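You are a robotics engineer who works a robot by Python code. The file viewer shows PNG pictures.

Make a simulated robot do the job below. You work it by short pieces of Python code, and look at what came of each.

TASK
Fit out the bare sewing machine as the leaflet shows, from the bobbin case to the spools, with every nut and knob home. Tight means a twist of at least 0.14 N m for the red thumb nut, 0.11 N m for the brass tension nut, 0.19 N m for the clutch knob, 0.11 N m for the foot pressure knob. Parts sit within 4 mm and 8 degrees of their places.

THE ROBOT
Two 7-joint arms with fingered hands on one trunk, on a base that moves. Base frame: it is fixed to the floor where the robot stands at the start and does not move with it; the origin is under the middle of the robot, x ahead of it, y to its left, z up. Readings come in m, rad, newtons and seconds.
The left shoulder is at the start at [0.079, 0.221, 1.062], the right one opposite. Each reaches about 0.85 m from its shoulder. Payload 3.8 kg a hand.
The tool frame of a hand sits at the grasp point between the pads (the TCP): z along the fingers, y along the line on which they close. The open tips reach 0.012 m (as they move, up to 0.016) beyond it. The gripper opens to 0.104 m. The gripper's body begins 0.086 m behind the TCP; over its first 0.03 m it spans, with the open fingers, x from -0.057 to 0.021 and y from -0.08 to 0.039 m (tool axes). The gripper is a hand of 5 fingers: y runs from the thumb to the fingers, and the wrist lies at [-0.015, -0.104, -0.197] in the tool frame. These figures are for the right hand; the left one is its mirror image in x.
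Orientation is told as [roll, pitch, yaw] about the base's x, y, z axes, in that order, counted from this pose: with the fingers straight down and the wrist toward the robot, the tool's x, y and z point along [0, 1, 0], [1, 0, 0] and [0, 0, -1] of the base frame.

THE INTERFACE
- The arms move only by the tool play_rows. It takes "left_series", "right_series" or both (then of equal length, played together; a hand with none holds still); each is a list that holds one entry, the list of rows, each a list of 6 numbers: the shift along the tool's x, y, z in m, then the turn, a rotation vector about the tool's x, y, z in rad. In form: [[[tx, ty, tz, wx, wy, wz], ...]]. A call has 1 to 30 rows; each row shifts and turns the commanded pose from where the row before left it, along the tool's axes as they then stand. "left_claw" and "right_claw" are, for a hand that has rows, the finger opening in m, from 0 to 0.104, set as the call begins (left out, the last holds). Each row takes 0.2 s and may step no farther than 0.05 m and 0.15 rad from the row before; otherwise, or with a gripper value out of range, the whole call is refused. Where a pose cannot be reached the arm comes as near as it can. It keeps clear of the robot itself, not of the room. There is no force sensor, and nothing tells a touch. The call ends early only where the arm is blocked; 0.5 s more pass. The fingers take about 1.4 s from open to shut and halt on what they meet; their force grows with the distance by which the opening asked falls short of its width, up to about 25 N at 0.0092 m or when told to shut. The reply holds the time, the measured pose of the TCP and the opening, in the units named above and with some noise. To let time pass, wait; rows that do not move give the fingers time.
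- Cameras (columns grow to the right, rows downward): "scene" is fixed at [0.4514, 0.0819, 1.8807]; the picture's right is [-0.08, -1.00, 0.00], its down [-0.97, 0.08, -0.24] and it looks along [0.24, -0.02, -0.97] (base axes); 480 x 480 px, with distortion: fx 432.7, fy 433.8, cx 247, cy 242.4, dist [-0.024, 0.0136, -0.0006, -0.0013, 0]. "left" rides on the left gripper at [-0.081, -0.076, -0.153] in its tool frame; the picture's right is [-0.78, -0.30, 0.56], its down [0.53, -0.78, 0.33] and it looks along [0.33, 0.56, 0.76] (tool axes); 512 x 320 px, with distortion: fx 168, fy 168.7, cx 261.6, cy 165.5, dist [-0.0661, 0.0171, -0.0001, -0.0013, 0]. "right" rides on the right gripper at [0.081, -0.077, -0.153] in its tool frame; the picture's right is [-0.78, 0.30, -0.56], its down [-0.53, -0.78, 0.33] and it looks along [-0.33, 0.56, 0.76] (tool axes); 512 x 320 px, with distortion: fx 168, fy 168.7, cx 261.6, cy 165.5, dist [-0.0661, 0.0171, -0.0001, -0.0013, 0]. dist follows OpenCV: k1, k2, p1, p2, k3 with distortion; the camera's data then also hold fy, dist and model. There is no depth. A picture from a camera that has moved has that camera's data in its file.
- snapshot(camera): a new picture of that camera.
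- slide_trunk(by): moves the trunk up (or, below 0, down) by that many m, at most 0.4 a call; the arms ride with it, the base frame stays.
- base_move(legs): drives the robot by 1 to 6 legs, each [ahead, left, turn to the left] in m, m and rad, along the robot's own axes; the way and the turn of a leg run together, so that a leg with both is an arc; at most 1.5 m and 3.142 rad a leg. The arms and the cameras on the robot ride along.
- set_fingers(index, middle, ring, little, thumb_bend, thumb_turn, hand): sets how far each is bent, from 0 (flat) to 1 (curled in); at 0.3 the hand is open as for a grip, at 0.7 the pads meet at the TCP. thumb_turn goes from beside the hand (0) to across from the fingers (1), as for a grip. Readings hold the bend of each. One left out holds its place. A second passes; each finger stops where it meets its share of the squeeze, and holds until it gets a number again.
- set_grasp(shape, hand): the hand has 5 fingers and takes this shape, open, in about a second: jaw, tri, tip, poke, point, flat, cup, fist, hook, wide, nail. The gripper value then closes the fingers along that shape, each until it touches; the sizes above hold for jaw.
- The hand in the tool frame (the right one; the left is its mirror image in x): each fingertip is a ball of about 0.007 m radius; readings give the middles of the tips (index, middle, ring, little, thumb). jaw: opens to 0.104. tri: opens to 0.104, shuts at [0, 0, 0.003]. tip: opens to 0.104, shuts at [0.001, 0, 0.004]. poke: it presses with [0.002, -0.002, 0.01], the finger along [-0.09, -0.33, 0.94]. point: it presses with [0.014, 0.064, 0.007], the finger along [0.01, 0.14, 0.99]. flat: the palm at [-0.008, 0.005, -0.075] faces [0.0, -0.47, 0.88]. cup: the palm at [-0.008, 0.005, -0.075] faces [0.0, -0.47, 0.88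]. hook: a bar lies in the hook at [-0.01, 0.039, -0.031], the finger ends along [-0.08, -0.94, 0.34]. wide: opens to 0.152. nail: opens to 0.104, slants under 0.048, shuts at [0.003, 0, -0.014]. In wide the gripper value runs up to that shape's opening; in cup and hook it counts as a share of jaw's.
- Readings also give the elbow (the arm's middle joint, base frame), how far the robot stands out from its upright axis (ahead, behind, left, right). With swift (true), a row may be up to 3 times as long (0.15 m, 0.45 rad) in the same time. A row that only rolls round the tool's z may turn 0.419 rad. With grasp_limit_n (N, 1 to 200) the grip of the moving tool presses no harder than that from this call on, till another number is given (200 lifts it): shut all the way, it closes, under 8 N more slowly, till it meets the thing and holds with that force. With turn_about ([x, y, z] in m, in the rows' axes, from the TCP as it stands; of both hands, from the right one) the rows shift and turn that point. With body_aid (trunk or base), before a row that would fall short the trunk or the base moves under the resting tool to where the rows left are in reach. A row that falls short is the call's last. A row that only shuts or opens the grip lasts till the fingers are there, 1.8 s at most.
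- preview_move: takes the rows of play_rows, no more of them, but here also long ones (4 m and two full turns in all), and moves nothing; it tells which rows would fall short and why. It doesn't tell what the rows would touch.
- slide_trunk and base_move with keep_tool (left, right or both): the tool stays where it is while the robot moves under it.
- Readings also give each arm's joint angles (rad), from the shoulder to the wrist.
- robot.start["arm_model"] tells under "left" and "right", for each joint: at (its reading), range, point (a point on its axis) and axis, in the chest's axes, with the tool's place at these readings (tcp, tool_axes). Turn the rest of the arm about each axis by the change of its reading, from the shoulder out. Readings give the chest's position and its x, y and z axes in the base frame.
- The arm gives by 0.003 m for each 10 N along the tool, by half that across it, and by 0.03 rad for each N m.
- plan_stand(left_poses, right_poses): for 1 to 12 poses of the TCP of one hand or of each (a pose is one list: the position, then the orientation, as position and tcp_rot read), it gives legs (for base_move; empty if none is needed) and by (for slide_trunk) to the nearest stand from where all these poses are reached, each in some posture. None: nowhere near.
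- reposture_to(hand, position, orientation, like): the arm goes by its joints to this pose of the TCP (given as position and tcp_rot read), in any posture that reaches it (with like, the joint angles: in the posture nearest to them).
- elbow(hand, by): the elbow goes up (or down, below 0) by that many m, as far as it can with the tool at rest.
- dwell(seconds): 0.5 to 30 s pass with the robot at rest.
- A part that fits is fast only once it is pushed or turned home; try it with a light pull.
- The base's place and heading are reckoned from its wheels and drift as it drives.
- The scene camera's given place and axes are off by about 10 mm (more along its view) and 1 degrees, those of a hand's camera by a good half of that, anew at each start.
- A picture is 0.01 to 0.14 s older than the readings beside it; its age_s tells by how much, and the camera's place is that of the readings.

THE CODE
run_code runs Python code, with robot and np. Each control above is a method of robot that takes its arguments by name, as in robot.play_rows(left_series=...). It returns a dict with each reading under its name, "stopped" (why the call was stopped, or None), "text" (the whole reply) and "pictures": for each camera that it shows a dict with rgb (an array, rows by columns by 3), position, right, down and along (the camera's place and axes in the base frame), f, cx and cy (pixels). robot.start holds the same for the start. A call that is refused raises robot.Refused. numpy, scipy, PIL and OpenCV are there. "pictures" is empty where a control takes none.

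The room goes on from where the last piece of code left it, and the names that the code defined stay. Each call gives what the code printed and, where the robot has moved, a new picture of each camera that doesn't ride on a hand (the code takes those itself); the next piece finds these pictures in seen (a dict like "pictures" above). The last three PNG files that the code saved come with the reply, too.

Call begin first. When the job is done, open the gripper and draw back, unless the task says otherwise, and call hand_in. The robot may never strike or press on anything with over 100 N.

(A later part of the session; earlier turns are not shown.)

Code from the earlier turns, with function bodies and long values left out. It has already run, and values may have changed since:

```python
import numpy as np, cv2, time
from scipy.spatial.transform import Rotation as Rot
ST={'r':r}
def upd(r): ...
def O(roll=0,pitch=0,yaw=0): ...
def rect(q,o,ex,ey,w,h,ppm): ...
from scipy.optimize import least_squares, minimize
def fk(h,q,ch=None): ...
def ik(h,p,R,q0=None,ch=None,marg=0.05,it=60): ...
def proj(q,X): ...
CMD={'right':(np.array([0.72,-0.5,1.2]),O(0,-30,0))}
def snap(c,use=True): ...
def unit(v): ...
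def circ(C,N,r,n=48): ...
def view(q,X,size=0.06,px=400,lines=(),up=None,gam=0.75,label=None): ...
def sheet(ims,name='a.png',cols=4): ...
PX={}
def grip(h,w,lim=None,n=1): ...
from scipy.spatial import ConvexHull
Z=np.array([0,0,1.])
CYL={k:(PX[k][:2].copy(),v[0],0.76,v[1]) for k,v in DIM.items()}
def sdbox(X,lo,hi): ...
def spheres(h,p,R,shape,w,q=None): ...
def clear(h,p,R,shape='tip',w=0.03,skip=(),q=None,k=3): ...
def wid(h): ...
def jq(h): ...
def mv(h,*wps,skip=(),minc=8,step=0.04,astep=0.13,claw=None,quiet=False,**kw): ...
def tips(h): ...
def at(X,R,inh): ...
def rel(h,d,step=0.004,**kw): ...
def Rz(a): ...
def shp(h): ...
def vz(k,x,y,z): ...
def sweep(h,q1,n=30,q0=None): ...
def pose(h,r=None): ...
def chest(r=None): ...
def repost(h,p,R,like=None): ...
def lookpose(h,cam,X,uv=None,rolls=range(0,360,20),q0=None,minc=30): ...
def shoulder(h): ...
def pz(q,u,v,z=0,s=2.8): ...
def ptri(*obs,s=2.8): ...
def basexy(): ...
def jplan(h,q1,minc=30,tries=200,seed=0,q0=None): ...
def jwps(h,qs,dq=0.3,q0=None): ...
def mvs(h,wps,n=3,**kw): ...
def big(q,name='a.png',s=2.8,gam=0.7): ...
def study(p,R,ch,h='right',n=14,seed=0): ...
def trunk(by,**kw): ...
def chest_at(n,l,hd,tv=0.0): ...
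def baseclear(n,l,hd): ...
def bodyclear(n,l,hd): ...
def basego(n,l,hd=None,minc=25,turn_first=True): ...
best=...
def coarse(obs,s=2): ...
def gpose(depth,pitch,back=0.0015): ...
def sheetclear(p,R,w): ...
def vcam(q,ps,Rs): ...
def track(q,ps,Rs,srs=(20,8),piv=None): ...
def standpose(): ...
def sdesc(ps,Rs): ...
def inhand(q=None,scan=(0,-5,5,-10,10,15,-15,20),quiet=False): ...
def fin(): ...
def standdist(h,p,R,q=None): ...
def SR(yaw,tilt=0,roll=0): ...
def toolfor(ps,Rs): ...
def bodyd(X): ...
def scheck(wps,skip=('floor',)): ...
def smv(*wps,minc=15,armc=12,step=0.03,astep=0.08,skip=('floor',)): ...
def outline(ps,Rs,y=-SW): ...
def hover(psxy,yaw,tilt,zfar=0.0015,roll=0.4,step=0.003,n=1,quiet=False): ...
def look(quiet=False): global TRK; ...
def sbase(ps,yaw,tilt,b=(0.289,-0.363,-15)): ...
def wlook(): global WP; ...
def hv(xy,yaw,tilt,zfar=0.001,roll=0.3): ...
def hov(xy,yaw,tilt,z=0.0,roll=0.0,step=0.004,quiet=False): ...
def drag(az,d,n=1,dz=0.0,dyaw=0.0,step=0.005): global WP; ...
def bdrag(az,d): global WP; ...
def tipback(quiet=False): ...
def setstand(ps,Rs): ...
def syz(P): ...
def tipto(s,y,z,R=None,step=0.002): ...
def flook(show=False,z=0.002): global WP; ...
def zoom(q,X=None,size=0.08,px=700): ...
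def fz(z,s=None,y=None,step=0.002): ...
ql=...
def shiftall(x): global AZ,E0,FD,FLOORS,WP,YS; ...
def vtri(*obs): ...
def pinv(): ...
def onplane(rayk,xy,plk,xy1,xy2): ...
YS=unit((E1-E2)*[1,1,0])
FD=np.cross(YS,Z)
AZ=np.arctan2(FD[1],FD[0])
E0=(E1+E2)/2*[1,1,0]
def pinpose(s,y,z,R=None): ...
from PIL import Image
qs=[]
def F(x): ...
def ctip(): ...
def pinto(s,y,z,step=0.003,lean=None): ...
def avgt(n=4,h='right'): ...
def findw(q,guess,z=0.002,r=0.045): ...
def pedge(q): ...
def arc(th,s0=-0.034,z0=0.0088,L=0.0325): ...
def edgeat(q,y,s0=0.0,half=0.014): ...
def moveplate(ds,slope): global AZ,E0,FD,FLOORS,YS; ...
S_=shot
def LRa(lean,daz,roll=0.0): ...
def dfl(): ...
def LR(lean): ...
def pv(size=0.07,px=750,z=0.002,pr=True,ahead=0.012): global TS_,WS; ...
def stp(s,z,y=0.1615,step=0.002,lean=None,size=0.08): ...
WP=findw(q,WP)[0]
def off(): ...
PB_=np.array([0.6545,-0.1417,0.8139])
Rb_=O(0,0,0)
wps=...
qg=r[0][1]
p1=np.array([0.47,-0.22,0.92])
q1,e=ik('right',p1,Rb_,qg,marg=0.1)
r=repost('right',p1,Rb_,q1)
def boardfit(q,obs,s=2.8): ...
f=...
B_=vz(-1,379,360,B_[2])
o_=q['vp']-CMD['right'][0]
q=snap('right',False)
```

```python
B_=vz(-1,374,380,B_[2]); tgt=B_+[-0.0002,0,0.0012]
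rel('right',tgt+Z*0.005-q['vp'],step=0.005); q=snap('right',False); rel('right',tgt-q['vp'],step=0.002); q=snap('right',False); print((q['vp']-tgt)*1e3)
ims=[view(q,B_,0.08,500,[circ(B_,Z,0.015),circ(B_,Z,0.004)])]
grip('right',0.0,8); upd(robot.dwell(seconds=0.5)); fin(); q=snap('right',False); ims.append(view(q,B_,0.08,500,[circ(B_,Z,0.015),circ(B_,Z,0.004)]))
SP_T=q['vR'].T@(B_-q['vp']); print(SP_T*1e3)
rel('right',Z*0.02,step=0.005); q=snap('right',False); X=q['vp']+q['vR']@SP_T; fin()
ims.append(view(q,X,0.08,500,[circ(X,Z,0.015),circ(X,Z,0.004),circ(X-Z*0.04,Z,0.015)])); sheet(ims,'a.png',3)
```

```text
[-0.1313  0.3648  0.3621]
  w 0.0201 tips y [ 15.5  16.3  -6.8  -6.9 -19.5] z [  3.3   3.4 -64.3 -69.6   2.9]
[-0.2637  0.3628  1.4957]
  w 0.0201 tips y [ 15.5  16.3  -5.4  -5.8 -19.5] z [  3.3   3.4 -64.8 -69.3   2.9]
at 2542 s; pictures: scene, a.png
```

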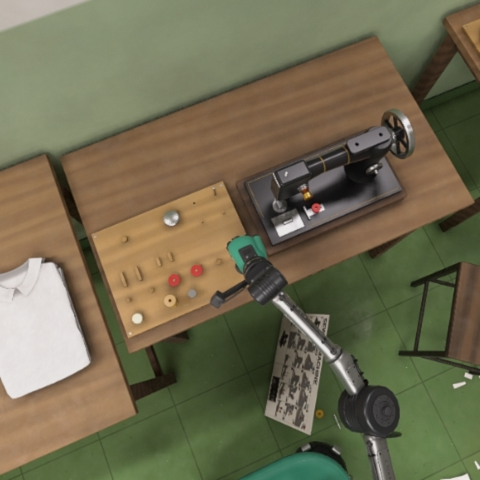

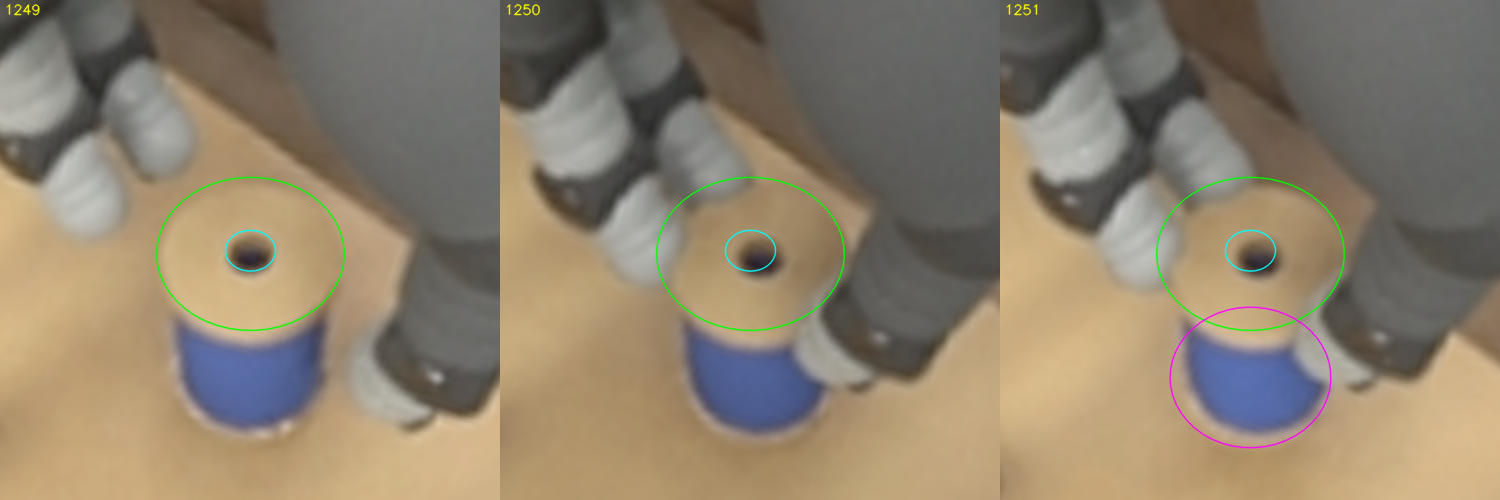

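```python
SP_T=np.array([-0.0003,-0.0008,0.0015]); SPK=SP_T+[0,0.0128,0.040]; BLUE0=B_.copy()
CYL.pop('blue',None)
mv('right',(np.array([0.62,-0.16,0.9]),Rb_),(np.array([0.47,-0.24,0.9]),Rb_)); fin()
PINB=SPK.copy()
for hd in (30,37,44):
  for Ss in (-0.17,-0.185):
    Sw=E0+FD*Ss+YS*0.15; bc=Sw-Rz(np.radians(hd))@[0.153,-0.222,0]; ch=chest_at(bc[0],bc[1],hd,0); ch=(ch[0]+[0,0,0.0034],ch[1])
    pod=syz(bc+Rz(np.radians(hd))@[0.12,-0.2,0]); out=[]
    for lean in (10,15,20):
        p,R=pinpose(-0.034,0.166,0.0,LRa(lean,180,0)); r=study(p,R,ch,n=8); r=[k for k in r if abs(k[1][2])<1.5]
        out.append(r[0][1].tolist() if r else None)
    print(hd,Ss,bc[:2].round(3),baseclear(bc[0],bc[1],hd)[:2],'pod',pod[:2].round(3),out)
q=S_(1202); print(syz(pz(q,675,394,0.0025)),syz(pz(q,775,402,0.0025)))
```

```text
mv right (60.5, 'washerpeg', 'index') (702.9, 'arm', 'arm')
  w 0.0194 tips y [ 13.8  16.3  -5.4  -5.8 -19.5] z [  4.3   3.4 -64.8 -69.3   2.9]
30 -0.17 [-0.21 -0.25] [(86, 'plate'), (115, 'gus1')] pod [-0.191  0.184] [[0.38, -0.09, 0.16, 0.47, -1.18, 0.23, 0.59], [0.42, 0.07, -0.48, 0.53, -1.28, -0.01, 1.32], [0.57, 0.17, -1.09, 0.53, -0.47, -0.17, 1.12]]
30 -0.185 [-0.218 -0.262] [(98, 'plate'), (128, 'gus1')] pod [-0.206  0.184] [[0.43, -0.1, 0.18, 0.44, -1.2, 0.22, 0.58], [0.46, 0.06, -0.52, 0.49, -1.23, -0.02, 1.31], [0.61, 0.14, -1.12, 0.47, -0.41, -0.16, 1.09]]
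37 -0.17 [-0.222 -0.281] [(101, 'plate'), (117, 'gus1')] pod [-0.195  0.181] [[0.4, -0.1, 0.27, 0.47, -1.17, 0.22, 0.59], [0.41, 0.05, -0.35, 0.53, -1.26, -0.01, 1.29], [0.56, 0.18, -1.0, 0.53, -0.48, -0.17, 1.17]]
37 -0.185 [-0.231 -0.293] [(113, 'plate'), (131, 'gus1')] pod [-0.21   0.181] [[0.44, -0.11, 0.29, 0.44, -1.18, 0.22, 0.58], [0.46, 0.05, -0.4, 0.49, -1.23, -0.02, 1.32], [0.61, 0.15, -1.03, 0.47, -0.42, -0.16, 1.15]]
44 -0.17 [-0.231 -0.312] [(115, 'plate'), (120, 'gus1')] pod [-0.198  0.178] [[0.41, -0.12, 0.38, 0.47, -1.15, 0.22, 0.59], [0.4, 0.04, -0.24, 0.53, -1.29, -0.01, 1.34], [0.55, 0.19, -0.92, 0.53, -0.49, -0.18, 1.22]]
44 -0.185 [-0.239 -0.325] [(127, 'redstool'), (128, 'plate')] pod [-0.213  0.178] [[0.45, -0.12, 0.4, 0.44, -1.17, 0.21, 0.58], [0.45, 0.04, -0.29, 0.49, -1.26, -0.03, 1.36], [0.59, 0.16, -0.95, 0.47, -0.43, -0.17, 1.2]]
[-0.1126  0.2066  0.0025] [-0.0805  0.1589  0.0025]
at 2544 s; pictures: scene
```

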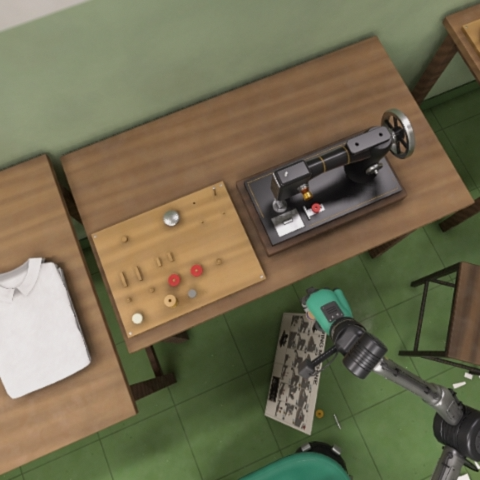

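```python
mv('right',(np.array([0.36,-0.28,0.78]),O(0,0,8)),(np.array([0.22,-0.28,0.55]),O(0,0,18))); fin(); print(jq('right'))
trunk(-0.05)
Sw=E0+FD*-0.195+YS*0.15; BF=Sw-Rz(np.radians(37))@[0.153,-0.222,0]; print(BF)
pre=BF-FD*0.05+YS*0.04
for b in ((-0.34,0.0,0),(-0.34,0.0,37),(pre[0],pre[1],37),(BF[0],BF[1],37)): print(np.round(b,3),bodyclear(*b),syz(np.r_[b[:2],0]+Rz(np.radians(b[2]))@[0.12,-0.2,0]).round(3))
```

```text
mv right (139.5, 'table', 'mid') (625.6, 'cam', 'cam')
  w 0.0194 tips y [ 13.8  16.3  -5.4  -5.8 -19.5] z [  4.3   3.4 -64.8 -69.3   2.9]
[ 1.388  1.868 -1.803  2.354  0.4   -0.333  0.89 ]
trunk (np.float64(0.1184), np.float64(0.891), np.float64(30.73)) [0.0, 0.456] stands [0.439, 0.383, 0.506, 0.565]
[-0.2364 -0.3012  0.    ]
[-0.34  0.    0.  ] (212, 'plate') [-0.179  0.453  0.   ]
[-0.34  0.   37.  ] (153, 'plate') [-0.032  0.438  0.   ]
[-0.298 -0.319 37.   ] (155, 'redstool') [-0.27   0.221  0.   ]
[-0.236 -0.301 37.   ] (122, 'plate') [-0.22   0.181  0.   ]
at 2548 s; pictures: scene
```

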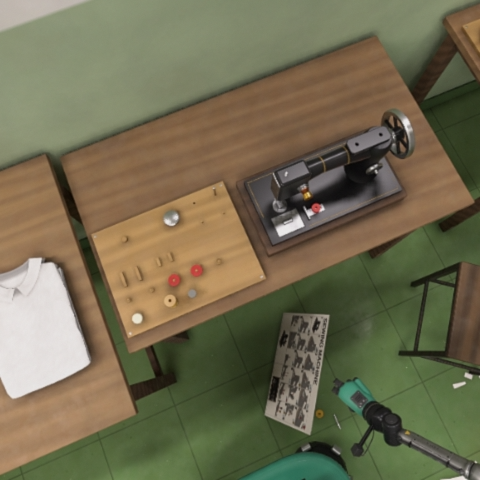

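```python
basego(-0.40,0.02); basego(-0.40,0.02,37); basego(pre[0],pre[1]); fin()
p,R=CMD['right']; print(p,syz(p),jq('right'))
mv('right',(np.r_[(E0+FD*-0.10+YS*0.13)[:2],0.27],LRa(10,180,0)),step=0.04); fin(); print(jq('right'))
q=snap('right',False); big(q,'b.png')
im=rect(q,E0+FD*0.05+YS*-0.05,-FD,YS,0.35,0.35,2500); Image.fromarray(im).save('a.png')
```

```text
base clr (67, 'plate')
None [-0.403  0.017 -0.002]
base clr (210, 'plate')
None [-0.4    0.02   0.644]
None [-0.4    0.02   0.644]
base clr (138, 'plate')
None [-0.301 -0.323  0.641]
  w 0.0188 tips y [ 13.8  17.1  -5.4  -5.8 -20.3] z [  4.3   4.2 -64.8 -69.3   2.7]
[ 0.2045 -0.3599  0.4999] [-0.0674  0.0132  0.4999] [ 1.197  1.974 -1.571  2.442  0.143 -0.283  1.182]
mv right (86.4, 'sheet', 'index') (471.4, 'cam', 'cam')
  w 0.019 tips y [ 13.8  16.7  -5.4  -5.8 -18.8] z [  4.3   3.4 -64.8 -69.3   3. ]
[ 1.117  1.127 -1.953  1.929 -0.377 -0.698  1.71 ]
at 2557 s; pictures: scene, b.png, a.png
```

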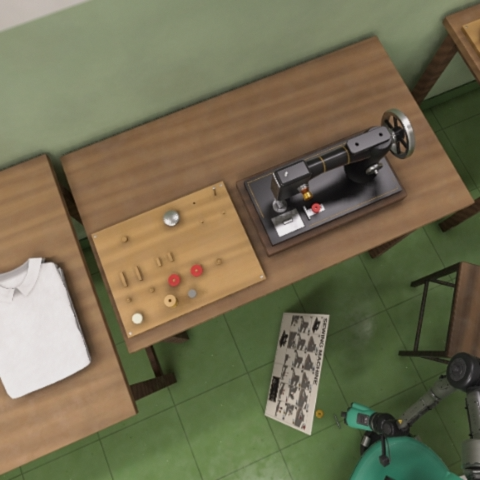

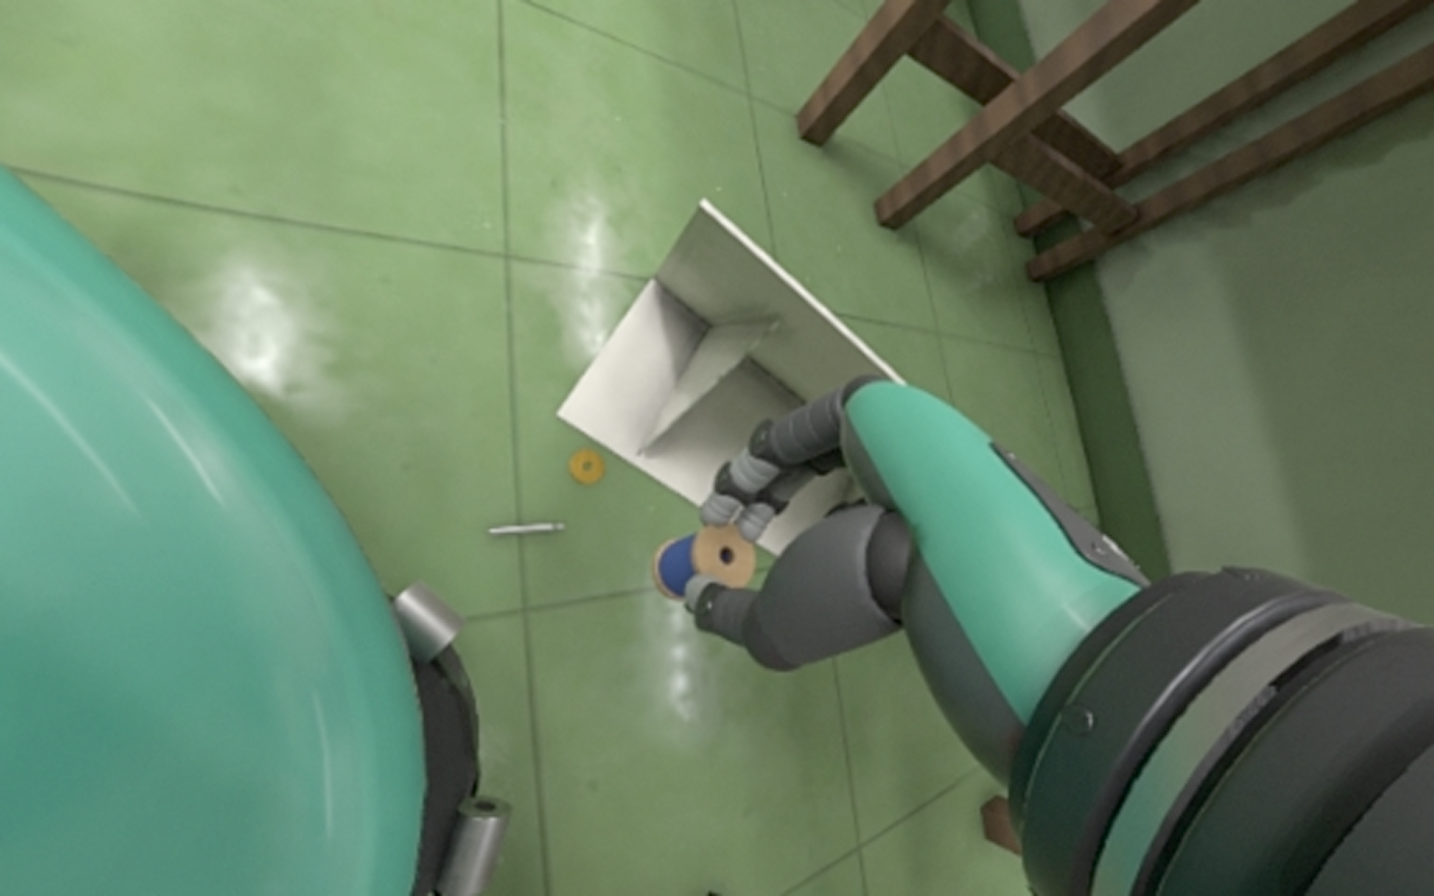

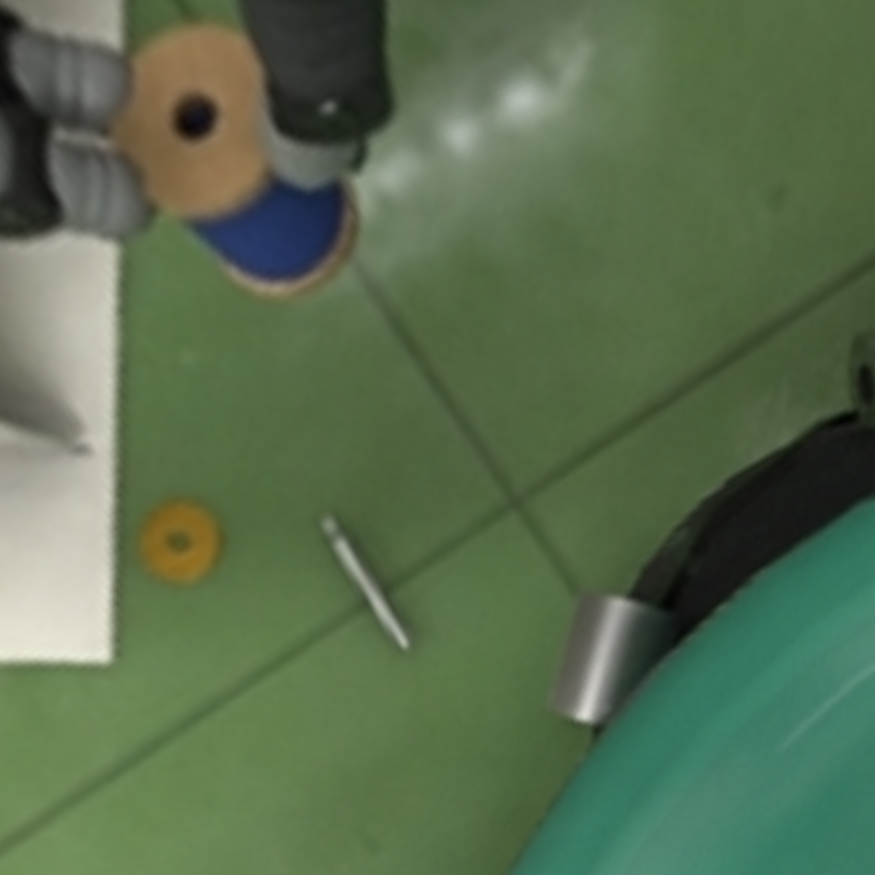

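```python
qa=q
mv('right',(np.r_[(E0+FD*-0.04+YS*0.14)[:2],0.17],LRa(10,180,0)),step=0.04); qb=snap('right',False); big(qb,'b.png'); print(syz(qa['position']),syz(qb['position']))
def greenmask(q):
    im=cv2.GaussianBlur(q['rgb'].astype(np.float32),(0,0),0.7); return ((im[...,2]>im[...,0]*1.15)&(im[...,1]>im[...,0]*1.3)).astype(np.uint8)
ims=[]
for z in (0.16,0.22,0.28):
    T=[]
    for q in (qa,qb):
        q2=dict(q); q2['rgb']=np.repeat(greenmask(q)[...,None]*255,3,2); T.append(rect(q2,E0+FD*0.0+YS*0.1+Z*z,-FD,YS,0.3,0.3,1600)[...,0])
    im=np.dstack([T[0],T[1],T[1]*0]).copy()
    for k in range(1,6): cv2.line(im,(k*80,0),(k*80,480),(90,90,255)); cv2.line(im,(0,k*80),(480,k*80),(90,90,255))
    ims.append(im)
sheet(ims,'a.png',3)
```

```text
mv right (23.0, 'sheet', 'palm') (444.8, 'cam', 'cam')
[-0.1475  0.2137  0.4395] [-0.0875  0.2228  0.3389]
at 2558 s; pictures: scene, b.png, a.png
```

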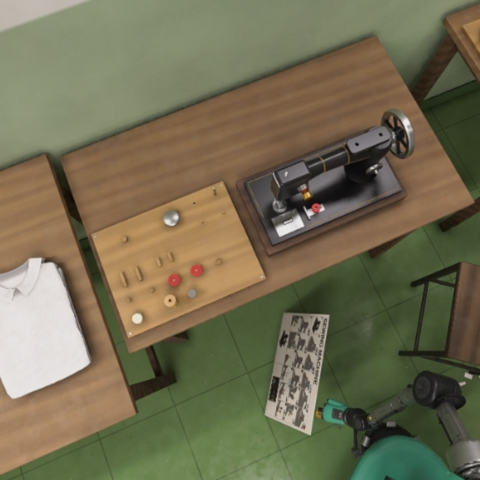

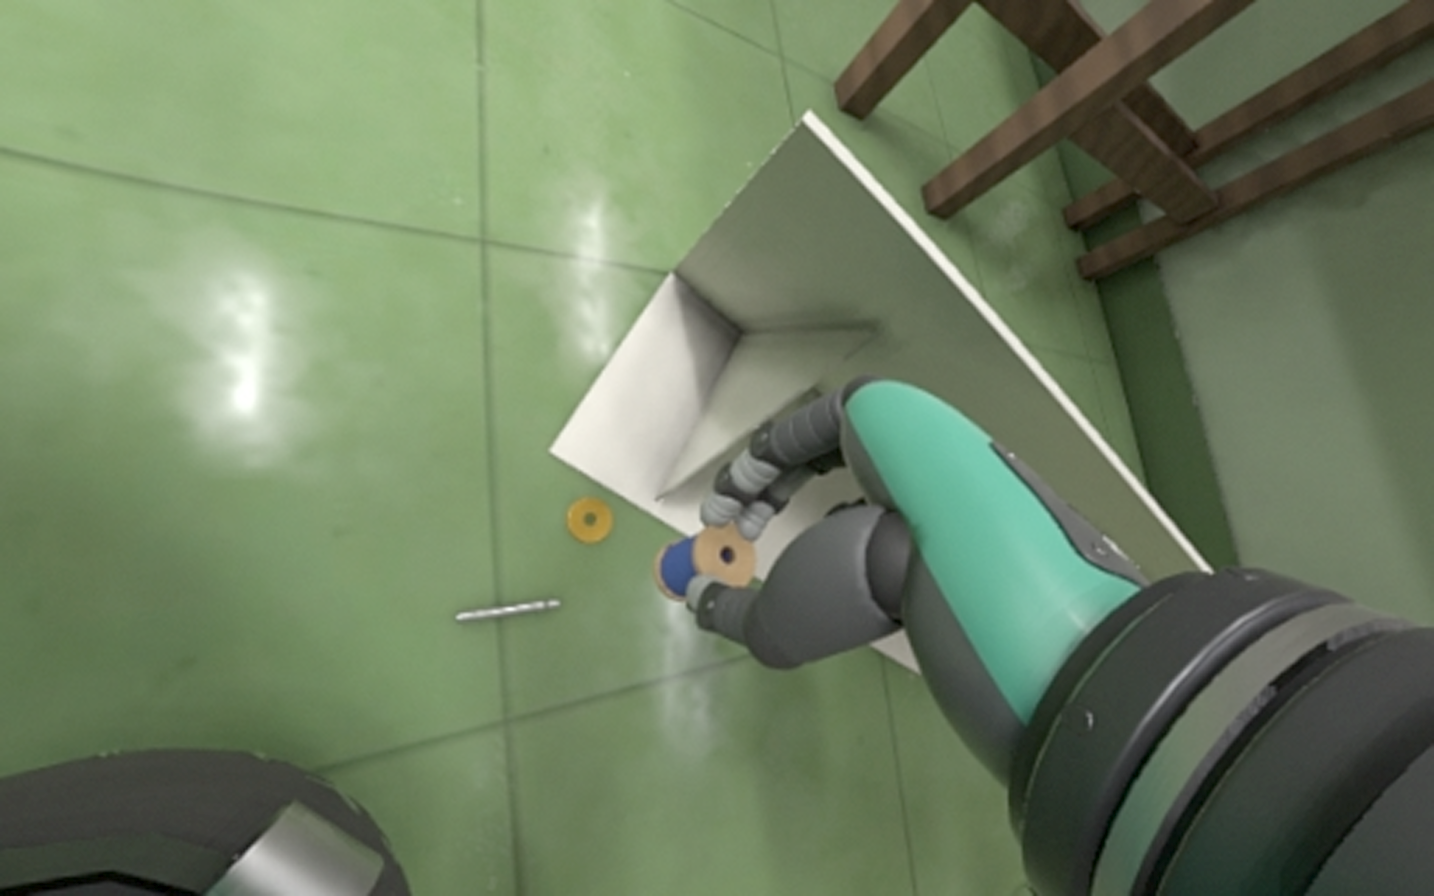

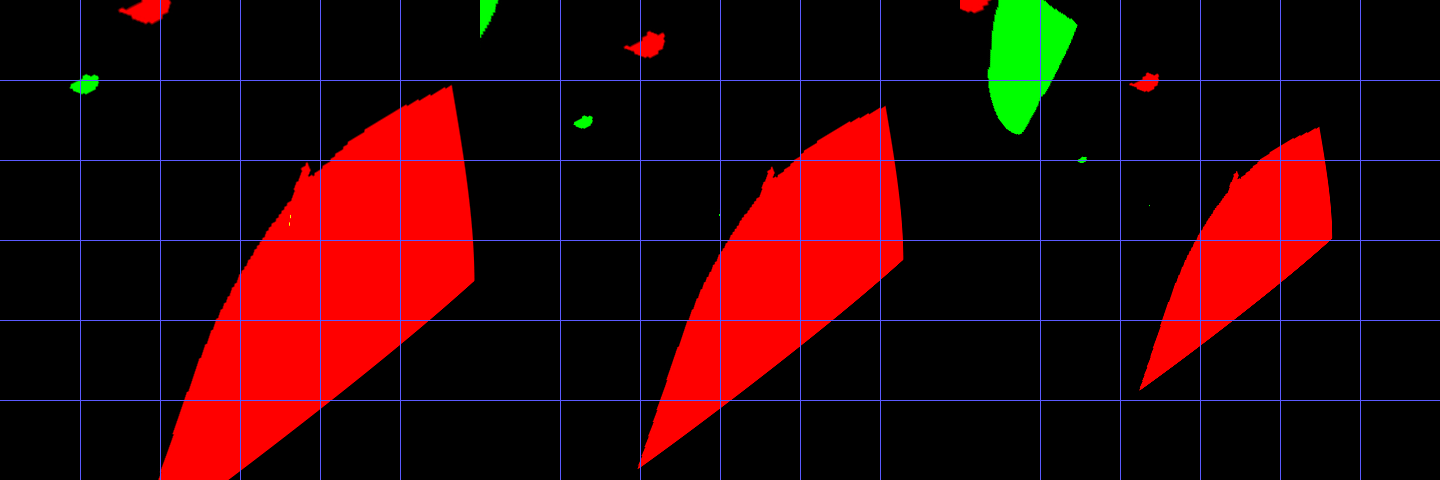

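```python
x,y,t=basexy(); fb=lambda P:np.array([x,y,0])+Rz(t)@np.array(P,float); tb=lambda P:Rz(-t)@(np.array(P)-[x,y,0])
L=lookpose('left',fb([0.60,0.22,0.48]),fb([0.2,-0.15,0.3]),uv=(330,110)); print(len(L))
for p,R,q_ in L[:4]: print(tb(p).round(2),q_.round(2),round(bodyd(spheres('left',p,R,'tip',0.01,q_)[0]),3))
print(jq('left'))
```

```text
6
[0.42 0.2  0.44] [ 1.37  0.57 -1.57  0.73  2.22 -1.86  0.41] 0.11
[0.41 0.18 0.48] [ 1.36  0.71 -1.49  0.99  2.25 -1.86  0.9 ] 0.116
[0.42 0.16 0.51] [ 1.35  0.78 -1.41  1.15  2.3  -1.86  1.37] 0.123
[0.44 0.13 0.53] [ 1.32  0.79 -1.32  1.24  2.34 -1.84  1.84] 0.124
[-0.26   0.581  0.086  1.511  0.625 -0.26   0.546]
at 2558 s; pictures: none, as the robot has not moved
```

```python
LPARK=CMD['left']; QLP=jq('left').copy()
L=lookpose('left',fb([0.62,0.34,0.46]),fb([0.15,-0.1,0.3]),uv=(380,110),rolls=range(0,360,15)); 
for p,R,q_ in L[:4]: print(tb(p).round(2),q_.round(2),round(bodyd(spheres('left',p,R,'tip',0.01,q_)[0]),3))
p,R,q_=L[0]; qs=jplan('left',q_); wps=jwps('left',qs); print([tb(w[0]).round(2).tolist() for w in wps])
mvs('left',wps,3); ql=snap('left',False); big(ql,'b.png'); print(tb(ql['position']))
```

```text
Traceback (most recent call last):
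  File "code530", line 4, in <module>
    p,R,q_=L[0]; qs=jplan('left',q_); wps=jwps('left',qs); print([tb(w[0]).round(2).tolist() for w in wps])
           ~^^^
IndexError: list index out of range
at 2558 s; pictures: none, as the robot has not moved
```

```python
L=lookpose('left',fb([0.60,0.22,0.48]),fb([0.2,-0.15,0.3]),uv=(330,110))
p,R,q_=L[0]; qs=jplan('left',q_); wps=jwps('left',qs); print([tb(w[0]).round(2).tolist() for w in wps])
mvs('left',wps,3); ql=snap('left',False); big(ql,'b.png'); print(tb(ql['position']))
```

```text
[[0.31, 0.3, 0.19], [0.32, 0.2, 0.19], [0.32, 0.14, 0.23], [0.33, 0.13, 0.28], [0.36, 0.16, 0.35], [0.42, 0.2, 0.44]]
mv left (169.6, 'floor', 'index') (269.6, 'thumb', 'cam')
mv left (203.4, 'floor', 'little') (247.3, 'thumb', 'cam')
[0.6019 0.2202 0.4807]
at 2564 s; pictures: scene, b.png
```

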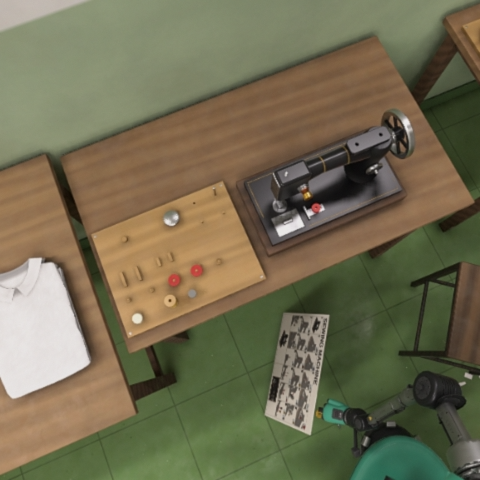

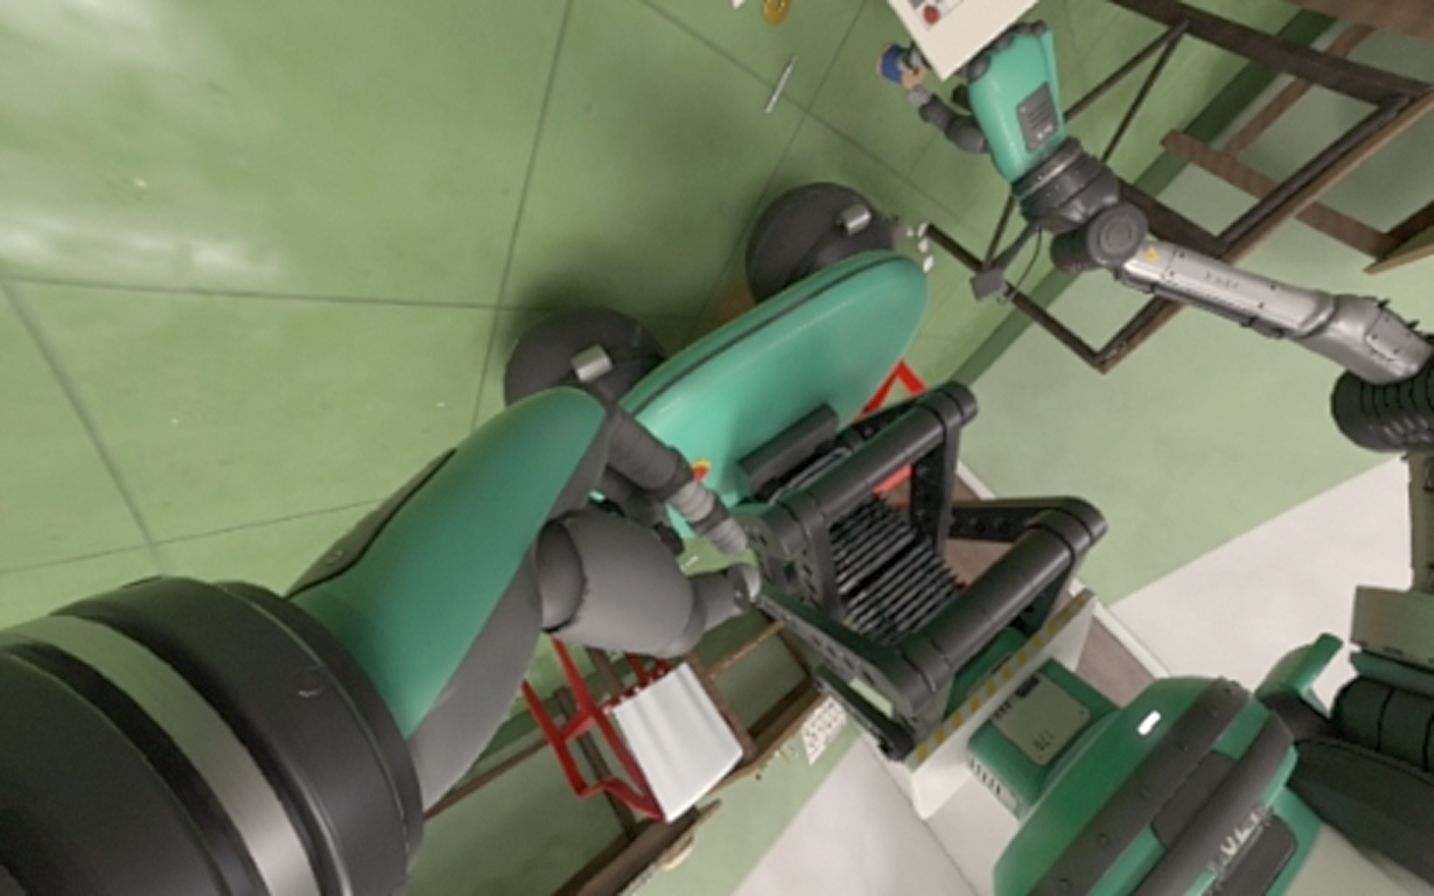

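```python
for z in (0.24,0.28,0.32,0.36):
    print(z,'left ',[tb(pz(ql,u,v,z))[:2].round(3).tolist() for u,v in ((630,400),(760,305),(850,260),(900,258),(925,285))])
    print(z,'right',[tb(pz(qa,u,v,z))[:2].round(3).tolist() for u,v in ((5,172),(150,295),(300,455),(390,600),(425,760),(415,885))])
print('roller',tb(ptri((ql,853,218),(qa,428,622),(qb,290,860))))
print('cam now',tb(qb['position']), 'wheel',[tb(pz(ql,820,255,z)).round(3) for z in (0.08,0.1)])
```

```text
0.24 left  [[0.249, 0.171], [0.274, 0.028], [0.266, -0.084], [0.223, -0.17], [0.135, -0.252]]
0.24 right [[0.235, -0.0], [0.236, -0.042], [0.233, -0.106], [0.222, -0.161], [0.195, -0.209], [0.168, -0.236]]
0.28 left  [[0.308, 0.18], [0.329, 0.06], [0.321, -0.033], [0.286, -0.105], [0.213, -0.173]]
0.28 right [[0.236, -0.034], [0.237, -0.067], [0.235, -0.118], [0.226, -0.162], [0.205, -0.201], [0.184, -0.222]]
0.32 left  [[0.366, 0.188], [0.383, 0.092], [0.377, 0.017], [0.349, -0.04], [0.29, -0.095]]
0.32 right [[0.238, -0.067], [0.239, -0.092], [0.238, -0.13], [0.231, -0.164], [0.215, -0.192], [0.199, -0.208]]
0.36 left  [[0.425, 0.196], [0.438, 0.124], [0.433, 0.068], [0.412, 0.024], [0.368, -0.016]]
0.36 right [[0.24, -0.101], [0.241, -0.117], [0.24, -0.143], [0.235, -0.165], [0.224, -0.184], [0.214, -0.195]]
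roller [ 0.2173 -0.1756  0.1554]
cam now [ 0.2981 -0.1397  0.3389] wheel [array([ 0.091, -0.212,  0.08 ]), array([ 0.116, -0.191,  0.1  ])]
at 2564 s; pictures: none, as the robot has not moved
```

```python
COV=np.array([(0.238,0.0),(0.237,0.10),(0.233,0.13),(0.224,0.165),(0.198,0.21),(0.167,0.24),(0.12,0.255),(0.05,0.25),(-0.35,0.08)]); COV=np.vstack([COV,COV[:0:-1]*[1,-1]])
CEQ=ConvexHull(COV).equations
def bodyb(Xb):
    "distance of base-frame points from the base"
    d2=(Xb[:,:2]@CEQ[:,:2].T+CEQ[:,2]).max(1); dz=np.maximum(0.17-Xb[:,2],Xb[:,2]-0.285); d=np.where((d2>0)&(dz>0),np.hypot(d2,dz),np.maximum(d2,dz))
    for c in ((0.12,0.2,0.1),(0.12,-0.2,0.1),(-0.25,0,0.1)): d=np.minimum(d,np.linalg.norm(Xb-c,axis=1)-0.125)
    return np.minimum(d,sdbox(Xb,[-0.38,-0.15,0.2],[0.21,0.15,0.75]))
def handbody(h,p,R,q,b=None,shape=None,w=None):
    b=basexy() if b is None else b; X,a,N=spheres(h,p,R,shape or shp(h),wid(h) if w is None else w,q); d=bodyb((X-[b[0],b[1],0])@Rz(b[2]))-a; i=d.argmin(); return round(float(d[i])*1e3),N[i]
def SRot(lam,al,az=None):
    az=AZ if az is None else az; f=np.array([np.cos(az),np.sin(az),0]); return Rot.from_rotvec(np.cross(Z,f)*np.radians(lam)).as_matrix()@O(0,0,np.degrees(az)+al)
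print(np.abs(SRot(10,0)-LRa(10,180,0)).max())
def spk(R,az=None):
    az=AZ if az is None else az; f=R.T@np.array([np.cos(az),np.sin(az),0]); f[2]=0; return SP_T+unit(f)*0.0128+[0,0,0.040]
res=[]
for hd in (32,38,44):
  for al in (-20,-35,-50):
    for lam in (8,12):
      R=SRot(lam,al); p=at(E0+FD*-0.032+YS*0.167,R,spk(R)); W_=p+R@[-0.015,-0.104,-0.197]
      for ang in (-75,-60,-45,-30,-15,0):
        for rad in (0.085,0.10,0.115):
            Sw=W_-Rz(np.radians(hd+ang))@[rad,0,0]; bc=Sw-Rz(np.radians(hd))@[0.153,-0.222,0]; L=np.hypot(rad,0.8698-W_[2])
            if L>0.6175: continue
            X,a,N=spheres('right',p,R,'tri',0.02); d=bodyb((X-[bc[0],bc[1],0])@Rz(np.radians(hd)))-a
            pod=bc+Rz(np.radians(hd))@[0.12,-0.2,0]; dp=min(np.linalg.norm((E0+FD*s_+YS*y_-pod)[:2]) for s_,y_ in ((-0.1126,0.2066),(-0.0805,0.159),(-0.096,0.183)))
            res.append((round(d.min()*1e3),N[d.argmin()],hd,al,lam,ang,rad,round(L,4),round(dp,3),bc[:2].round(3).tolist(),baseclear(bc[0],bc[1],hd)[0]))
res.sort(reverse=True)
for r in [r for r in res if r[8]>0.085][:14]: print(r)
```

```text
2.220446049250313e-16
at 2564 s; pictures: none, as the robot has not moved
```

```python
for q4 in (0.035,0.1,0.2,0.3,0.35,0.4,0.5,0.6,0.8):
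    pts=fk('right',np.array([0.4,0.1,0,q4,0,0,0]))[2]; print(q4,round(np.linalg.norm(pts[5]-pts[1]),4),end=' | ')
print(shoulder('right'),tb(shoulder('right')))
res=[]
for hd in (32,38,44):
  for al in (-20,-35,-50):
    for lam in (8,12):
      R=SRot(lam,al); p=at(E0+FD*-0.032+YS*0.167,R,spk(R)); W_=p+R@[-0.015,-0.104,-0.197]
      for ang in (-75,-60,-45,-30,-15,0):
        for rad in (0.085,0.10,0.115,0.13):
            Sw=W_-Rz(np.radians(hd+ang))@[rad,0,0]; bc=Sw-Rz(np.radians(hd))@[0.153,-0.222,0]; L=np.hypot(rad,0.8698-W_[2])
            X,a,N=spheres('right',p,R,'tri',0.02); d=bodyb((X-[bc[0],bc[1],0]-0)@Rz(np.radians(hd)))-a
            pod=bc+Rz(np.radians(hd))@[0.12,-0.2,0]; dp=min(np.linalg.norm((E0+FD*s_+YS*y_-pod)[:2]) for s_,y_ in ((-0.1126,0.2066),(-0.0805,0.159),(-0.096,0.183)))
            res.append((round(d.min()*1e3),N[d.argmin()],hd,al,lam,ang,rad,round(float(L),4),round(float(dp),3),bc[:2].round(3).tolist(),baseclear(bc[0],bc[1],hd)[0]))
res.sort(reverse=True)
for Lm in (0.621,0.625):
    print(Lm)
    for r in [r for r in res if r[8]>0.07 and r[7]<Lm][:8]: print(r)
```

```text
0.035 0.6209 | 0.1 0.6222 | 0.2 0.6228 | 0.3 0.6219 | 0.35 0.6208 | 0.4 0.6194 | 0.5 0.6154 | 0.6 0.6099 | 0.8 0.5943 | [-0.0461 -0.4073  0.8707] [ 0.1542 -0.2203  0.8707]
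0.621
(19, 'cam', 44, -20, 12, -30, 0.1, 0.6208, 0.114, [-0.316, -0.253], (131, 'plate'))
(16, 'wrist', 44, -20, 12, -15, 0.1, 0.6208, 0.114, [-0.307, -0.277], (137, 'plate'))
(14, 'wrist', 44, -35, 12, -45, 0.085, 0.6204, 0.117, [-0.32, -0.205], (114, 'plate'))
(14, 'wrist', 44, -35, 12, -60, 0.085, 0.6204, 0.119, [-0.317, -0.183], (106, 'plate'))
(14, 'wrist', 38, -35, 12, -45, 0.085, 0.6204, 0.12, [-0.313, -0.169], (110, 'plate'))
(14, 'cam', 44, -20, 12, -45, 0.1, 0.6208, 0.114, [-0.319, -0.227], (121, 'plate'))
(12, 'cam', 38, -20, 12, -15, 0.1, 0.6208, 0.113, [-0.304, -0.24], (133, 'plate'))
(11, 'wrist', 44, -35, 12, -30, 0.085, 0.6204, 0.112, [-0.318, -0.227], (120, 'plate'))
0.625
(33, 'cam', 44, -20, 12, -30, 0.115, 0.6233, 0.129, [-0.331, -0.257], (143, 'plate'))
(30, 'wrist', 44, -20, 12, -15, 0.115, 0.6233, 0.129, [-0.32, -0.284], (150, 'plate'))
(29, 'wrist', 44, -35, 12, -45, 0.1, 0.6226, 0.132, [-0.335, -0.205], (126, 'plate'))
(29, 'wrist', 38, -35, 12, -45, 0.1, 0.6226, 0.134, [-0.327, -0.167], (122, 'plate'))
(28, 'cam', 44, -20, 12, -45, 0.115, 0.6233, 0.129, [-0.334, -0.227], (132, 'plate'))
(27, 'cam', 38, -20, 12, -15, 0.115, 0.6233, 0.128, [-0.318, -0.246], (146, 'plate'))
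(25, 'wrist', 44, -35, 12, -30, 0.1, 0.6226, 0.127, [-0.332, -0.231], (133, 'plate'))
(25, 'wrist', 38, -35, 12, -30, 0.1, 0.6226, 0.13, [-0.327, -0.193], (129, 'plate'))
at 2564 s; pictures: none, as the robot has not moved
```

```python
res=[]
for hd in (30,37,44,48):
  for al in (0,-15,-30):
    for lam in (15,17,19):
      R=SRot(lam,al); p=at(E0+FD*-0.032+YS*0.167,R,spk(R)); W_=p+R@[-0.015,-0.104,-0.197]; X,a,N=spheres('right',p,R,'tri',0.02)
      for ang in (-75,-60,-45,-30,-15,0):
        for rad in (0.085,0.095,0.105,0.115):
            Sw=W_-Rz(np.radians(hd+ang))@[rad,0,0]; bc=Sw-Rz(np.radians(hd))@[0.154,-0.22,0]; L=np.hypot(rad,0.8707-W_[2])
            d=bodyb((X-[bc[0],bc[1],0]-0)@Rz(np.radians(hd)))-a
            pod=bc+Rz(np.radians(hd))@[0.12,-0.2,0]; dp=min(np.linalg.norm((E0+FD*s_+YS*y_-pod)[:2]) for s_,y_ in ((-0.1126,0.2066),(-0.0805,0.159),(-0.096,0.183)))
            if d.min()>0 and L<0.6195: res.append((round(d.min()*1e3),N[d.argmin()],hd,al,lam,ang,rad,round(float(L),4),round(float(dp),3),bc[:2].round(3).tolist(),baseclear(bc[0],bc[1],hd)[0]))
res.sort(reverse=True)
for lam in (15,17,19):
    print(lam)
    for r in [r for r in res if r[8]>0.065 and r[4]==lam][:6]: print(r)
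```

```text
15
(24, 'wrist', 48, -30, 15, -45, 0.095, 0.6193, 0.112, [-0.32, -0.229], (114, 'plate'))
(24, 'wrist', 44, -30, 15, -45, 0.095, 0.6193, 0.114, [-0.317, -0.204], (111, 'plate'))
(20, 'wrist', 48, -15, 15, -15, 0.105, 0.6192, 0.105, [-0.295, -0.302], (133, 'plate'))
(20, 'wrist', 48, -30, 15, -30, 0.095, 0.6193, 0.107, [-0.315, -0.253], (120, 'plate'))
(20, 'wrist', 44, -30, 15, -30, 0.095, 0.6193, 0.109, [-0.314, -0.229], (118, 'plate'))
(20, 'cam', 48, -15, 15, -30, 0.105, 0.6192, 0.104, [-0.307, -0.277], (126, 'plate'))
17
(30, 'wrist', 48, -15, 17, -15, 0.115, 0.6194, 0.107, [-0.298, -0.3], (134, 'plate'))
(28, 'cam', 48, -15, 17, -30, 0.115, 0.6194, 0.107, [-0.311, -0.273], (127, 'plate'))
(26, 'cam', 44, -15, 17, -15, 0.115, 0.6194, 0.106, [-0.3, -0.274], (131, 'plate'))
(24, 'wrist', 48, -30, 17, -45, 0.095, 0.6179, 0.108, [-0.315, -0.222], (108, 'plate'))
(23, 'cam', 48, -15, 17, -45, 0.115, 0.6194, 0.108, [-0.317, -0.243], (117, 'plate'))
(23, 'cam', 44, -30, 17, -45, 0.095, 0.6179, 0.111, [-0.312, -0.197], (105, 'plate'))
19
(32, 'thumb', 48, -30, 19, -45, 0.105, 0.6185, 0.114, [-0.32, -0.215], (109, 'plate'))
(32, 'cam', 44, -30, 19, -45, 0.105, 0.6185, 0.117, [-0.317, -0.189], (107, 'plate'))
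(30, 'wrist', 48, -15, 19, -15, 0.115, 0.6181, 0.098, [-0.293, -0.292], (126, 'plate'))
(30, 'wrist', 48, -30, 19, -30, 0.105, 0.6185, 0.106, [-0.315, -0.242], (115, 'plate'))
(30, 'wrist', 44, -30, 19, -30, 0.105, 0.6185, 0.109, [-0.314, -0.216], (113, 'plate'))
(27, 'cam', 48, -15, 19, -30, 0.115, 0.6181, 0.1, [-0.306, -0.265], (119, 'plate'))
at 2564 s; pictures: none, as the robot has not moved
```

```python
mv('right',(np.r_[(E0+FD*-0.06+YS*0.12)[:2],0.30],SRot(16,-25)),step=0.04); fin()
basego(-0.313,-0.245,47,turn_first=False)
x,y,t=basexy(); print(handbody('right',*CMD['right'],jq('right')),syz(CMD['right'][0]))
best=[]
for s_ in (-0.03,0.02,0.07):
  for y_,z_ in ((0.36,0.30),(0.40,0.27),(0.44,0.24),(0.48,0.22),(0.40,0.33)):
    cam=E0+FD*s_+YS*y_+Z*z_
    for uv in ((393,130),(330,90),(420,200)):
        for p,R,q_ in lookpose('left',cam,WP,uv=uv,rolls=range(0,360,30),q0=QLP,minc=50):
            c=handbody('left',p,R,q_)
            if c[0]>45: best.append((round(np.linalg.norm(cam-WP),3),s_,y_,z_,uv,c,p,R,q_))
best.sort(key=lambda t:t[0])
for b in best[:8]: print(b[:6],syz(b[6]).round(2),b[8].round(2))
```

```text
mv right (20.9, 'sheet', 'index') (293.6, 'cam', 'index')
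  w 0.019 tips y [ 14.3  15.8  -5.4  -5.8 -19.9] z [  4.    4.  -64.8 -69.3   2.8]
base clr (21, 'sheet:right')
Traceback (most recent call last):
  File "code536", line 2, in <module>
    basego(-0.313,-0.245,47,turn_first=False)
    ~~~~~~^^^^^^^^^^^^^^^^^^^^^^^^^^^^^^^^^^^
  File "code367", line 16, in basego
    c=min(bodyclear(*s) for s in S); print('base clr',c); assert c[0]>=minc
                                                                 ^^^^^^^^^^
AssertionError
at 2565 s; pictures: scene
```

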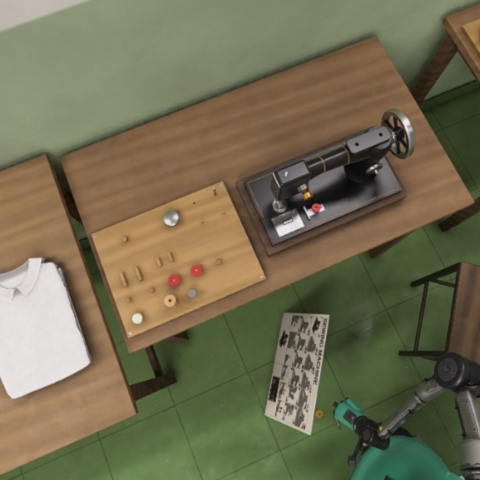

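```python
mv('right',(np.r_[(E0+FD*-0.10+YS*0.08)[:2],0.38],SRot(16,-25)),step=0.04); fin(); print(handbody('right',*CMD['right'],jq('right')))
basego(-0.313,-0.245,47,turn_first=False)
x,y,t=basexy(); print(handbody('right',*CMD['right'],jq('right')),syz(CMD['right'][0]))
best=[]
for s_ in (-0.03,0.02,0.07):
  for y_,z_ in ((0.36,0.30),(0.40,0.27),(0.44,0.24),(0.48,0.22),(0.40,0.33)):
    cam=E0+FD*s_+YS*y_+Z*z_
    for uv in ((393,130),(330,90),(420,200)):
        for p,R,q_ in lookpose('left',cam,WP,uv=uv,rolls=range(0,360,30),q0=QLP,minc=50):
            c=handbody('left',p,R,q_)
            if c[0]>45: best.append((round(np.linalg.norm(cam-WP),3),s_,y_,z_,uv,c,p,R,q_))
best.sort(key=lambda t:t[0])
for b in best[:8]: print(b[:6],syz(b[6]).round(2),b[8].round(2))
```

```text
mv right (77.6, 'sheet', 'index') (302.9, 'cam', 'index')
  w 0.0191 tips y [ 14.3  16.1  -5.4  -5.8 -19.9] z [  4.    3.8 -64.8 -69.3   2.8]
(68, 'cam')
base clr (102, 'sheet:right')
None [-0.313 -0.243  0.644]
None [-0.314 -0.242  0.814]
(68, 'cam') [0.0196 0.1798 0.378 ]
(np.float64(0.413), 0.07, 0.4, 0.33, (393, 130), (52, 'arm')) [0.17 0.28 0.21] [ 1.23 -0.11 -2.11  0.62  0.54  0.25  0.32]
(np.float64(0.413), 0.07, 0.4, 0.33, (393, 130), (54, 'arm')) [0.14 0.24 0.25] [ 1.22 -0.08 -1.93  0.75 -0.06  0.3   0.28]
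(np.float64(0.413), 0.07, 0.4, 0.33, (393, 130), (52, 'arm')) [0.16 0.34 0.18] [ 1.25 -0.1  -2.32  0.61  1.29  0.17  0.23]
(np.float64(0.413), 0.07, 0.4, 0.33, (330, 90), (55, 'arm')) [0.16 0.28 0.21] [ 1.26 -0.18 -2.1   0.66  1.74 -0.16 -1.31]
at 2569 s; pictures: scene
```

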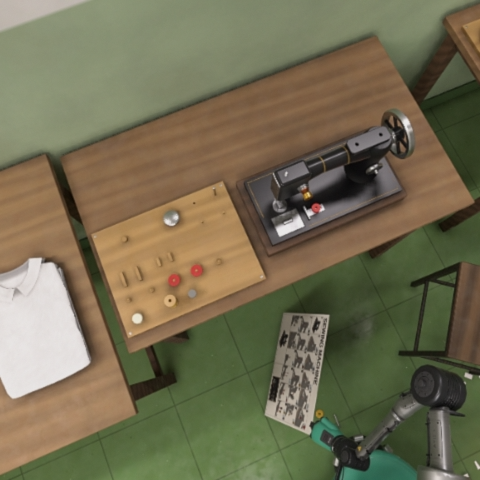

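```python
LAM,AL=16,-25
def spose(s,y,z,lam=None,al=None):
    R=SRot(LAM if lam is None else lam,AL if al is None else al); return at(E0+FD*s+YS*y+Z*z,R,spk(R)),R
wps=[spose(-0.07,0.13,0.30),spose(-0.06,0.14,0.2),spose(-0.055,0.16,0.1),spose(-0.055,0.166,0.04)]
q_=jq('right')
for p,R in wps+[spose(-0.045,0.166,0.0),spose(-0.03,0.166,0.0),spose(0.0,0.166,0.016)]:
    q_,e=ik('right',p,R,q_,marg=0.0); print(q_.round(2),round(e,4),handbody('right',p,R,q_),clear('right',p,R,'tri',0.02,('floor',),q_,k=1))
mv('right',*wps,step=0.03,skip=('floor',)); fin(); print(jq('right'))
q=snap('right',False); big(q,'b.png'); im=rect(q,E0+FD*0.05+YS*0.06,-FD,YS,0.2,0.2,4000); Image.fromarray(im).save('a.png'); print(pedge(q))
```

```text
[ 1.05  1.5  -1.94  2.23 -0.24 -0.95  1.99] 0.0 (58, 'cam') [(102.2, 'sheet', 'index')]
[ 1.01  1.17 -1.97  1.84 -0.26 -0.92  2.15] 0.0 (52, 'cam') [(36.5, 'sheet', 'index')]
[ 0.91  0.82 -1.96  1.37 -0.28 -0.81  2.3 ] 0.0 (22, 'cam') [(42.2, 'sheet', 'palm')]
[ 0.82  0.59 -1.94  0.97 -0.33 -0.67  2.41] 0.0 (10, 'cam') [(37.6, 'gus1', 'mid')]
[ 0.73  0.33 -1.92  0.47 -0.43 -0.45  2.56] 0.0 (17, 'cam') [(19.4, 'gus1', 'mid')]
[ 0.75  0.31 -1.92  0.43 -0.4  -0.42  2.53] 0.0 (28, 'wrist') [(11.0, 'gus1', 'mid')]
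[ 0.83  0.41 -1.89  0.64 -0.25 -0.49  2.34] 0.0 (46, 'wrist') [(-2.1, 'gus1', 'palm')]
mv right (28.3, 'sheet', 'index') (370.0, 'cam', 'index')
  w 0.0187 tips y [ 12.8  15.3  -5.4  -5.8 -19.9] z [  4.2   3.8 -64.8 -69.3   2.8]
[ 0.796  0.609 -1.89   0.993 -0.344 -0.665  2.379]
[ 0.0041 -0.001   0.    ]
at 2572 s; pictures: scene, b.png, a.png
```

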